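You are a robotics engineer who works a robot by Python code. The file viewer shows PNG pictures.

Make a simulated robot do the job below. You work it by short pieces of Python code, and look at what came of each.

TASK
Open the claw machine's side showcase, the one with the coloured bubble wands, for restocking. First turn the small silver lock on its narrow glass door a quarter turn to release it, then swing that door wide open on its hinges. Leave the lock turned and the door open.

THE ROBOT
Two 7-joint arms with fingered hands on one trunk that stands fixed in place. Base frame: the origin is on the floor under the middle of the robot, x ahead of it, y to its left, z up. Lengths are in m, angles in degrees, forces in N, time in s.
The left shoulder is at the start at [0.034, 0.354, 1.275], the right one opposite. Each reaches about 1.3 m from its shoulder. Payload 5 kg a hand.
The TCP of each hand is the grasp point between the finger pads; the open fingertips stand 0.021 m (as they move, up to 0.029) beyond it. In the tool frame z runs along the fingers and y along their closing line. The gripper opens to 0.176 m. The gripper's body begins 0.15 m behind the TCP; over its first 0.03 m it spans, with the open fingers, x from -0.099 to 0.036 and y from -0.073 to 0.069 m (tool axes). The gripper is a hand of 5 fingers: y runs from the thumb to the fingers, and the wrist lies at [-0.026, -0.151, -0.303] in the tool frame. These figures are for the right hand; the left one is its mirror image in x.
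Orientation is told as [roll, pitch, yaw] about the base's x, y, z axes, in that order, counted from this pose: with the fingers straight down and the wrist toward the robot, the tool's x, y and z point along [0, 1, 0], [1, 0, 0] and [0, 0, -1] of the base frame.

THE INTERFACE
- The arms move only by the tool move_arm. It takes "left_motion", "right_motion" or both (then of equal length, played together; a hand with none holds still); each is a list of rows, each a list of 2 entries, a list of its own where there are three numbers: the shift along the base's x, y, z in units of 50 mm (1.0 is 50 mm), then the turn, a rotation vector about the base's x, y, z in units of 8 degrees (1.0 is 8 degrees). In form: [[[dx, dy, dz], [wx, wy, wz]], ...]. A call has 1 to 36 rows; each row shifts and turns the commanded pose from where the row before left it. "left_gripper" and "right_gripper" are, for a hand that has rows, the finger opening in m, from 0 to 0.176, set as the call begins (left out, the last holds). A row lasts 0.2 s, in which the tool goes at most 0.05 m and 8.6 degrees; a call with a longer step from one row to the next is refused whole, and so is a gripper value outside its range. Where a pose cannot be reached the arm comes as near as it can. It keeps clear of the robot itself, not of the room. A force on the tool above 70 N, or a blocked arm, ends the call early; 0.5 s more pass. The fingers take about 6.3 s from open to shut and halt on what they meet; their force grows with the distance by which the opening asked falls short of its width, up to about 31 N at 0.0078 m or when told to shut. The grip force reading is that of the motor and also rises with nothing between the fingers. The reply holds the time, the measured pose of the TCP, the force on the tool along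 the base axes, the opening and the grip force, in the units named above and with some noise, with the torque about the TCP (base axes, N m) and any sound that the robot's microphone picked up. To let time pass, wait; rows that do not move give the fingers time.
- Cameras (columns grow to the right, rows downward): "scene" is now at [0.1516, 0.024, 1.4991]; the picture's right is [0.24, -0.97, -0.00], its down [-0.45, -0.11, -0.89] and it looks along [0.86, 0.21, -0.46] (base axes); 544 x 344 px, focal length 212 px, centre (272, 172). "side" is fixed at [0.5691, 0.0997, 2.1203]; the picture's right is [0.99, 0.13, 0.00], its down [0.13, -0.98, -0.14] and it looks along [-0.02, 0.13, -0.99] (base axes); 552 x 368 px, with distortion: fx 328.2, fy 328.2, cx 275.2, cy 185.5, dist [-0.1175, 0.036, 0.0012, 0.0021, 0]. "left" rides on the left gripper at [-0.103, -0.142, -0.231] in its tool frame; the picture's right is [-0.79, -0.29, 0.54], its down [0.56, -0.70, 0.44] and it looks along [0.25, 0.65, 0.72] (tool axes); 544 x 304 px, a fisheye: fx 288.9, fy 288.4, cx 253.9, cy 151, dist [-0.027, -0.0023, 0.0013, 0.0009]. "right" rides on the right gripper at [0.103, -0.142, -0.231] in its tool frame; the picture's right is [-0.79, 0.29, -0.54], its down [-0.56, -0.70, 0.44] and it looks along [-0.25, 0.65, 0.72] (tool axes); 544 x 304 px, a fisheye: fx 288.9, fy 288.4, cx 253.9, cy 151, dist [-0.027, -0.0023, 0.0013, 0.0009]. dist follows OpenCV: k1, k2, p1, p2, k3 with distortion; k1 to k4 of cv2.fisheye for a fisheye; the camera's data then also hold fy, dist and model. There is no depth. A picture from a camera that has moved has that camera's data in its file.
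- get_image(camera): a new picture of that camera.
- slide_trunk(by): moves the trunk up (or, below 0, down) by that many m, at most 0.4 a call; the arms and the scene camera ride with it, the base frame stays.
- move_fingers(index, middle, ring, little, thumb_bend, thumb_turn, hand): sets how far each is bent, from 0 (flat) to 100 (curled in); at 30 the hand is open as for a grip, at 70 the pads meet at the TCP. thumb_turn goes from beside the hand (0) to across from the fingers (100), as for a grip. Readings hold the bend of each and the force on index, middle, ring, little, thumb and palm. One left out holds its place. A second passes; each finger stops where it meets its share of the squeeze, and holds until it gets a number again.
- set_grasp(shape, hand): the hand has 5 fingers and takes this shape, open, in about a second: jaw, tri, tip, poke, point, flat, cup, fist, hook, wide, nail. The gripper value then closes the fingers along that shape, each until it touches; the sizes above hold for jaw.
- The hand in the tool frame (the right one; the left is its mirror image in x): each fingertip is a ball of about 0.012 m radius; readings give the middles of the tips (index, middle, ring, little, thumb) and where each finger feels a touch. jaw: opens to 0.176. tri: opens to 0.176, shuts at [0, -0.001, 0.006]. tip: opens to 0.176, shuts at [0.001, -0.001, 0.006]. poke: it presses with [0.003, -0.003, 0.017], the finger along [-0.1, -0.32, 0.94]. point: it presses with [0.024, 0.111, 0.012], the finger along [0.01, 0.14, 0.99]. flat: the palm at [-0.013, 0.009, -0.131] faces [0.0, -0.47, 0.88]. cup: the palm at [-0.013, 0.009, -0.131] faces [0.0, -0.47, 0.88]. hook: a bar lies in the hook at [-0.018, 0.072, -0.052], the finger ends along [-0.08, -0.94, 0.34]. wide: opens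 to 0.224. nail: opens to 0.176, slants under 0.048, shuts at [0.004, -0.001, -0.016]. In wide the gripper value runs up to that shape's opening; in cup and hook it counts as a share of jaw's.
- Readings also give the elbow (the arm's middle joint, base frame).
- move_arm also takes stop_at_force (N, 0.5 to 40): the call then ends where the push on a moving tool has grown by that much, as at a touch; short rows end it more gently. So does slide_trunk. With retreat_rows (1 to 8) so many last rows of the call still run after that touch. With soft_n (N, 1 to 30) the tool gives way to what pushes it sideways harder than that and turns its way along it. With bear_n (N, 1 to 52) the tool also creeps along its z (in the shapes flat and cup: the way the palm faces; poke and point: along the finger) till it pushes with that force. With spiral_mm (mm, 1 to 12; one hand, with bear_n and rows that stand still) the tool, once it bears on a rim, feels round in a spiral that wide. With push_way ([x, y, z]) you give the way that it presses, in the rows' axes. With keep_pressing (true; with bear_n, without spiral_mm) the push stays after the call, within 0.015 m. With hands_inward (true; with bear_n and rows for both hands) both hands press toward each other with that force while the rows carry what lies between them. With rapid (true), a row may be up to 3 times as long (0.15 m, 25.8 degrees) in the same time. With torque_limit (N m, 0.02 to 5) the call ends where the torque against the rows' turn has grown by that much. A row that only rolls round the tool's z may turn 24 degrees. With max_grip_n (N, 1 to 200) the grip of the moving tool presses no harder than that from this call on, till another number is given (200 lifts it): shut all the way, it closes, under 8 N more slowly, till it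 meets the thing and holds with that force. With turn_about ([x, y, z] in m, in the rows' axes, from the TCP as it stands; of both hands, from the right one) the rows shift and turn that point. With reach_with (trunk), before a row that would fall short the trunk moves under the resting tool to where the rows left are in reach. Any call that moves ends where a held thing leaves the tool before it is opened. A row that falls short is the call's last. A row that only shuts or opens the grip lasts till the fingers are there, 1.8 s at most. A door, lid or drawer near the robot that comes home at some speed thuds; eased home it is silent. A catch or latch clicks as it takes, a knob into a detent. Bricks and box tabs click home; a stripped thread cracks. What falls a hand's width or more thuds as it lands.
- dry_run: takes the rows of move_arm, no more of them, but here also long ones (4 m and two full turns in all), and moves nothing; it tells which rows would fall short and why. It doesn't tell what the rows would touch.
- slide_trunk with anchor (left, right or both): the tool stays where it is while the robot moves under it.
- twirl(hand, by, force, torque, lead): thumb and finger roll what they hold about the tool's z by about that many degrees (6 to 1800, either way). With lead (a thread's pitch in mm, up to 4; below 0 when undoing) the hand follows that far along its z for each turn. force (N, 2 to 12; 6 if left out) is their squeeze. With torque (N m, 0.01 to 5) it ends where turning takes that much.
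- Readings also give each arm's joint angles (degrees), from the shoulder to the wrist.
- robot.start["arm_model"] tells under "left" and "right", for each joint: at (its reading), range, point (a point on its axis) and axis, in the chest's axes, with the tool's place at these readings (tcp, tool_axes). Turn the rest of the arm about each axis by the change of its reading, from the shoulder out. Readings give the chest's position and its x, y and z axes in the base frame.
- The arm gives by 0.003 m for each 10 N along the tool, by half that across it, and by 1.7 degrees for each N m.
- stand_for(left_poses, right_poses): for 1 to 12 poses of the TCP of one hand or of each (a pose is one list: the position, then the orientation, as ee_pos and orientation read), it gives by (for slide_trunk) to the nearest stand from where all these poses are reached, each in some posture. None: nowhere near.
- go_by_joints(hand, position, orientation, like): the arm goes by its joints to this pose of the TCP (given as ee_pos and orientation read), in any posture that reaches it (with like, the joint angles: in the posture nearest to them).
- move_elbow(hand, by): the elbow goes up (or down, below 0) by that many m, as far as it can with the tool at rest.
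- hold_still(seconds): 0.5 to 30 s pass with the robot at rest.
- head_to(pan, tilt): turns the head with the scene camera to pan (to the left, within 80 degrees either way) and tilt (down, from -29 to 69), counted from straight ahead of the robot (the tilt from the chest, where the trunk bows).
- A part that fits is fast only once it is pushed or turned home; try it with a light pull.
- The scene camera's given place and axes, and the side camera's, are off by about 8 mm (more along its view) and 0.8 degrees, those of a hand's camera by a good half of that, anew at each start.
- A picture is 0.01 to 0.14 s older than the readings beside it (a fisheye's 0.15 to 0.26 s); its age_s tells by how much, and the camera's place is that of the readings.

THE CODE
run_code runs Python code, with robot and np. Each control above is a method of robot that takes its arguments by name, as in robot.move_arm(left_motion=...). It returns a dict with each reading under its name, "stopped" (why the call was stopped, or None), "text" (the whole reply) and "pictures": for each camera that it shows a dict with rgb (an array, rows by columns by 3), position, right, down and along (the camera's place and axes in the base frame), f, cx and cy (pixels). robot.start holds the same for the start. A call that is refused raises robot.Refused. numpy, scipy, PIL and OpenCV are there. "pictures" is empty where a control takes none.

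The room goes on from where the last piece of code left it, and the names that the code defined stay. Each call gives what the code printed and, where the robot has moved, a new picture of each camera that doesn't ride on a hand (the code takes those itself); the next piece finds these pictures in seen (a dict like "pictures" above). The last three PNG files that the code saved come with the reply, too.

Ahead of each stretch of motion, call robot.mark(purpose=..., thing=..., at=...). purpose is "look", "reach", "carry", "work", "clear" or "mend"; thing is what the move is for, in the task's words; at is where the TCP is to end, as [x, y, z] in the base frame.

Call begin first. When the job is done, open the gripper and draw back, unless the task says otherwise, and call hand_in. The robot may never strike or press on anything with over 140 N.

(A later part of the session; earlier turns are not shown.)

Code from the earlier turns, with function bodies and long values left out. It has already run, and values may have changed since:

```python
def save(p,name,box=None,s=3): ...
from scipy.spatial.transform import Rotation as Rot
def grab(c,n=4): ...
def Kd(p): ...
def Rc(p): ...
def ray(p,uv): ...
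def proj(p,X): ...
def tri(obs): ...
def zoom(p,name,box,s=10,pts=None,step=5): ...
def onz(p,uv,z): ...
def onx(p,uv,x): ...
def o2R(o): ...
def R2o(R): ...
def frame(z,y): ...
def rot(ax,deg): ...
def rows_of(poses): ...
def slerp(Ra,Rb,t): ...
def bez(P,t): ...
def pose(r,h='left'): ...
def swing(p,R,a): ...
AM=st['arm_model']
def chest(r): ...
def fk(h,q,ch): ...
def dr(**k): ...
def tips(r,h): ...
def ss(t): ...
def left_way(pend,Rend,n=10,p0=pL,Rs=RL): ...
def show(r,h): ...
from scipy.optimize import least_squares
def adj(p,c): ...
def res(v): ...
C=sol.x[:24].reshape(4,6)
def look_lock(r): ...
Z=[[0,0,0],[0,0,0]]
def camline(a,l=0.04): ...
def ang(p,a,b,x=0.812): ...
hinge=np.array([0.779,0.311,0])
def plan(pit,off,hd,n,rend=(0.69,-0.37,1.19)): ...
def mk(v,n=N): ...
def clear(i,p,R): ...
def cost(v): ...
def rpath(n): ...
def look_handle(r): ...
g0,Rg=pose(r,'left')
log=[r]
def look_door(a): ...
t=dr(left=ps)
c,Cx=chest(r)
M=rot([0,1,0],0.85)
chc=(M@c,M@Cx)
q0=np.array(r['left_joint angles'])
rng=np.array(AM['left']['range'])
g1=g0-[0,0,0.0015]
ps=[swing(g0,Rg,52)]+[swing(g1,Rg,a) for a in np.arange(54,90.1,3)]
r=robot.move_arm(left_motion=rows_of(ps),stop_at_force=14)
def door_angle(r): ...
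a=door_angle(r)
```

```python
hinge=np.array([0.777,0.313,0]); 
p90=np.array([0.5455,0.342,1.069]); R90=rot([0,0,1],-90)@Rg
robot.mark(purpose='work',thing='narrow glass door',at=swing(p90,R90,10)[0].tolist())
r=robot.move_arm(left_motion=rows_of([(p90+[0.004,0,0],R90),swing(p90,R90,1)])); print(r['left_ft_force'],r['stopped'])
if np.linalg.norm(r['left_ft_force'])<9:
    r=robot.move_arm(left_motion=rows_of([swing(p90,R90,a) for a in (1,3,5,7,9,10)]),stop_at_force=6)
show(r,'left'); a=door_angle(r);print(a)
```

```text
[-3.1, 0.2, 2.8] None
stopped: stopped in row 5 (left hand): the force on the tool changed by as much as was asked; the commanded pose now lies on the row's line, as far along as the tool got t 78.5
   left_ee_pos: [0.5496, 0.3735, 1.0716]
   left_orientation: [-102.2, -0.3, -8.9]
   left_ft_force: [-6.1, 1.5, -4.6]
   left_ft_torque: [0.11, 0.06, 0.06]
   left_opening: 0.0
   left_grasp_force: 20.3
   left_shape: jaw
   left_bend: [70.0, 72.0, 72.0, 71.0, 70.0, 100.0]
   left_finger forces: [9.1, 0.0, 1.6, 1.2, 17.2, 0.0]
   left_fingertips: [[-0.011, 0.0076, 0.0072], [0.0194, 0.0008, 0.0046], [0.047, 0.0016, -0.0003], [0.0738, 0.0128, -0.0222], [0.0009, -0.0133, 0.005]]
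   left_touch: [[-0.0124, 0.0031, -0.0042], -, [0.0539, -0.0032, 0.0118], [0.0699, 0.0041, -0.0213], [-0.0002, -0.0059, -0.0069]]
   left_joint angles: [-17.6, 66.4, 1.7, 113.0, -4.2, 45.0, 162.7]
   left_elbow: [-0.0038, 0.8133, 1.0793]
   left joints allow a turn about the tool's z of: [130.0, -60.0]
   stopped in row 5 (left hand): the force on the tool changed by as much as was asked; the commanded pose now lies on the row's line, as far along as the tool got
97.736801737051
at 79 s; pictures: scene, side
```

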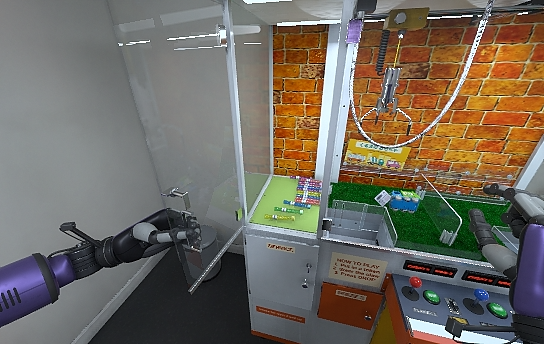

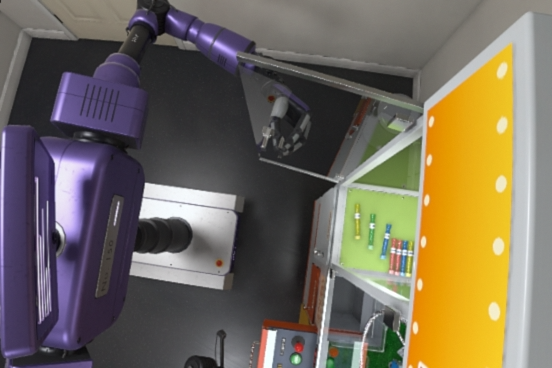

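```python
p,R=pose(r,'left'); n=-R[:,2]*[1,1,0]; n/=np.linalg.norm(n)
ps=[(p+n*d,R) for d in (0,0.006,0.018,0.036,0.058,0.08,0.098,0.11)]
t=dr(left=ps);print(t)
robot.mark(purpose='clear',thing='narrow glass door',at=ps[-1][0].tolist())
r=robot.move_arm(left_motion=[Z],left_gripper=0.05); show(r,'left')
ft=np.array(r['left_fingertips'])
if t.startswith('every') and ft[:4,1].min()>0.024 and ft[4,1]<-0.026:
    r=robot.move_arm(left_motion=rows_of(ps)); show(r,'left')
P12=look_door(99)
```

```text
every row is in reach
stopped: None t 84.0
   left_ee_pos: [0.5493, 0.3747, 1.0726]
   left_orientation: [-102.2, -0.2, -8.9]
   left_ft_force: [0.1, -0.2, -0.3]
   left_mean force: [-0.08, 0.46, -0.34]
   left_ft_torque: [-0.03, 0.02, 0.03]
   left_opening: 0.0519
   left_grasp_force: 0.0
   left_shape: jaw
   left_bend: [59.0, 59.0, 59.0, 59.0, 58.0, 100.0]
   left_finger forces: [0.0, 0.1, 0.0, 0.1, 0.0, 0.1]
   left_fingertips: [[-0.0111, 0.0373, 0.0068], [0.0193, 0.0375, 0.0064], [0.0484, 0.0377, 0.0001], [0.075, 0.0411, -0.0225], [-0.0002, -0.039, 0.0052]]
   left_joint angles: [-17.8, 66.5, 1.9, 113.0, -4.0, 45.0, 162.6]
   left_elbow: [-0.0021, 0.811, 1.0779]
   left joints allow a turn about the tool's z of: [130.0, -60.0]
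stopped: None t 86.3
   left_ee_pos: [0.5684, 0.4823, 1.0694]
   left_orientation: [-102.2, -0.3, -9.1]
   left_ft_force: [0.4, -0.1, 0.6]
   left_ft_torque: [0.02, -0.02, -0.06]
   left_opening: 0.0518
   left_grasp_force: 0.1
   left_shape: jaw
   left_bend: [59.0, 59.0, 59.0, 59.0, 58.0, 100.0]
   left_finger forces: [0.1, 0.1, 0.0, 0.0, 0.1, 0.1]
   left_fingertips: [[-0.0111, 0.0373, 0.0068], [0.0193, 0.0375, 0.0064], [0.0484, 0.0377, 0.0001], [0.0748, 0.0417, -0.0222], [-0.0002, -0.039, 0.0052]]
   left_joint angles: [-18.7, 77.0, -1.4, 100.3, 9.6, 58.5, 154.9]
   left_elbow: [0.0268, 0.8381, 1.1587]
   left joints allow a turn about the tool's z of: [110.0, -60.0]
at 91 s; pictures: scene, side, a.png, b.png, c.png
```

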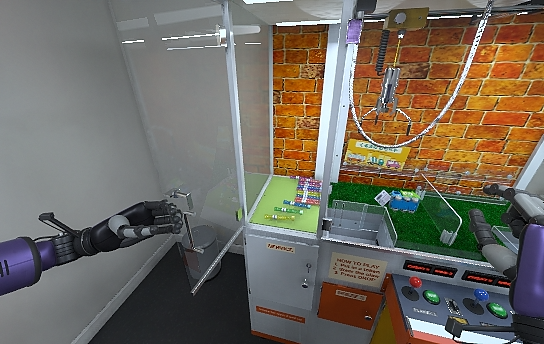

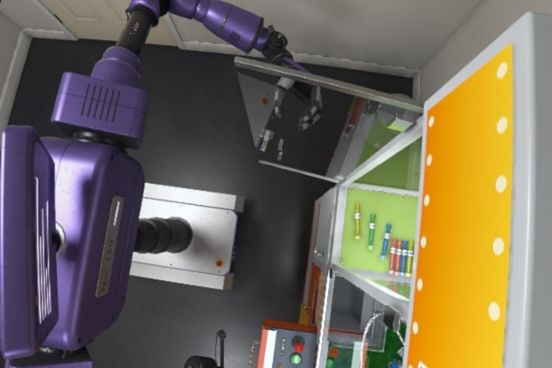

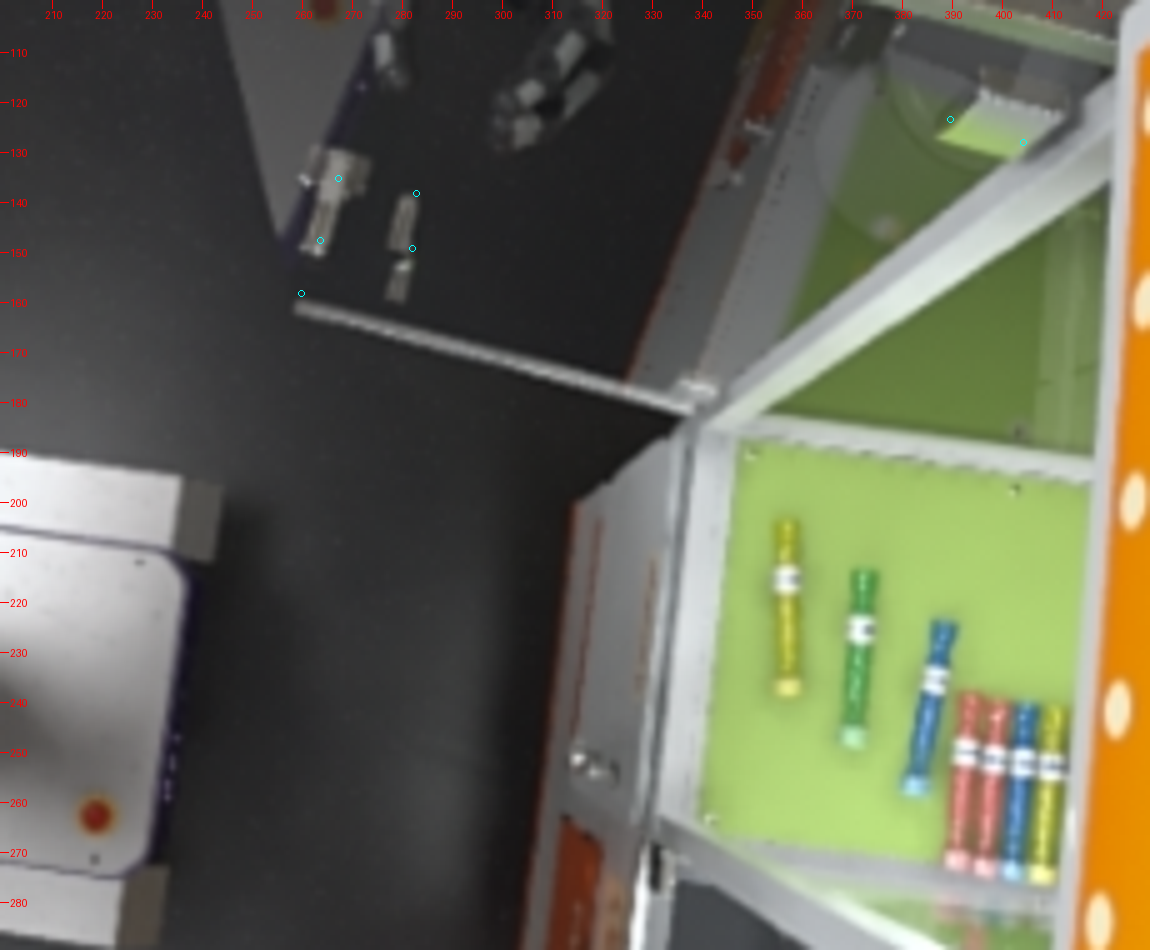

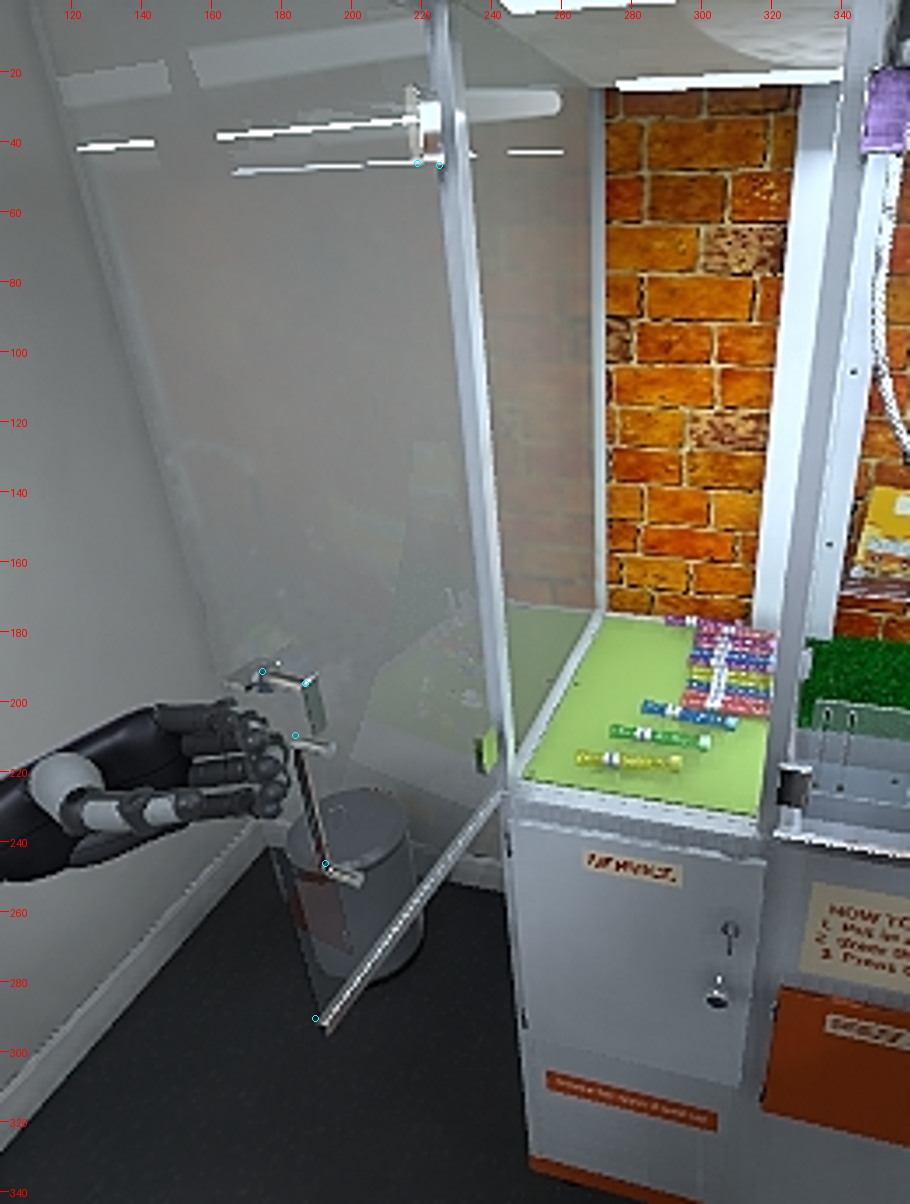

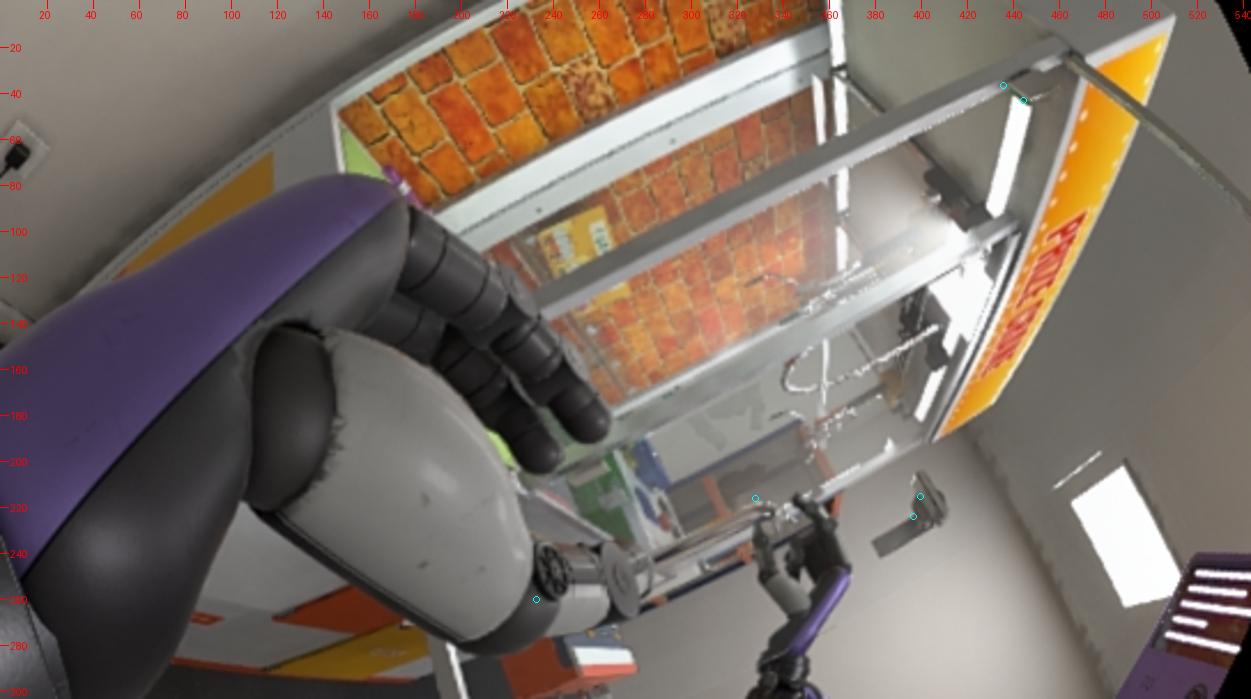

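```python
r=robot.hold_still(seconds=2)
d=adj(grab('side'),C[1]); l=adj(grab('left'),C[2])
for p in (P12['side'],d):
    g=p['rgb'].mean(2); pts=[]
    for u in (264,312):
        v0=int(161+(u-259)*0.26); col=g[v0-3:v0+5,u]; col=col-col.min(); pts.append(onz(p,(u,(np.arange(v0-3,v0+5)*col).sum()/col.sum()),0.908))
    e=pts[0]-pts[1]; print('door',np.degrees(np.arctan2(-e[0],-e[1])))
zoom(l,'a.png',(360,190,430,255),12,pts=[swing(k,np.eye(3),97)[0] for k in camline(90)])
```

```text
door 96.66627358381147
door 96.66233019573184
at 97 s; pictures: scene, side, a.png
```

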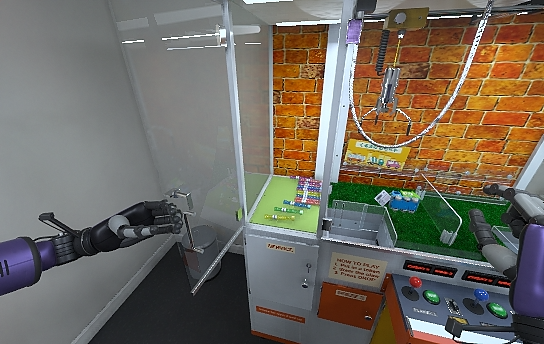

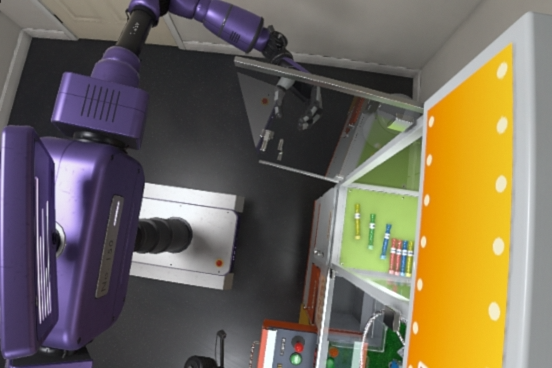

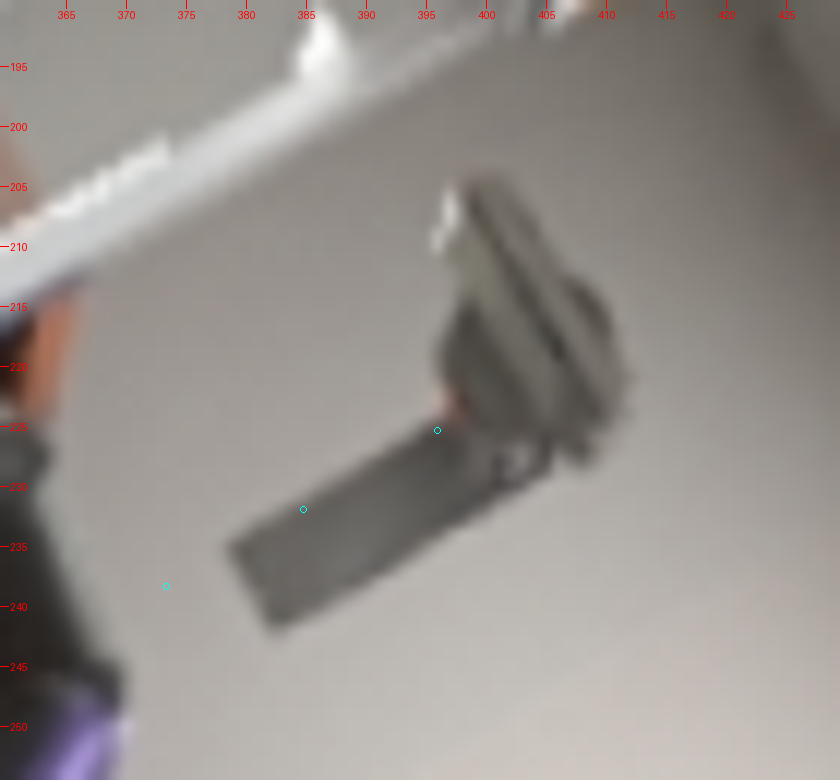

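Request:
hand_in()

```text
Handed in.
```

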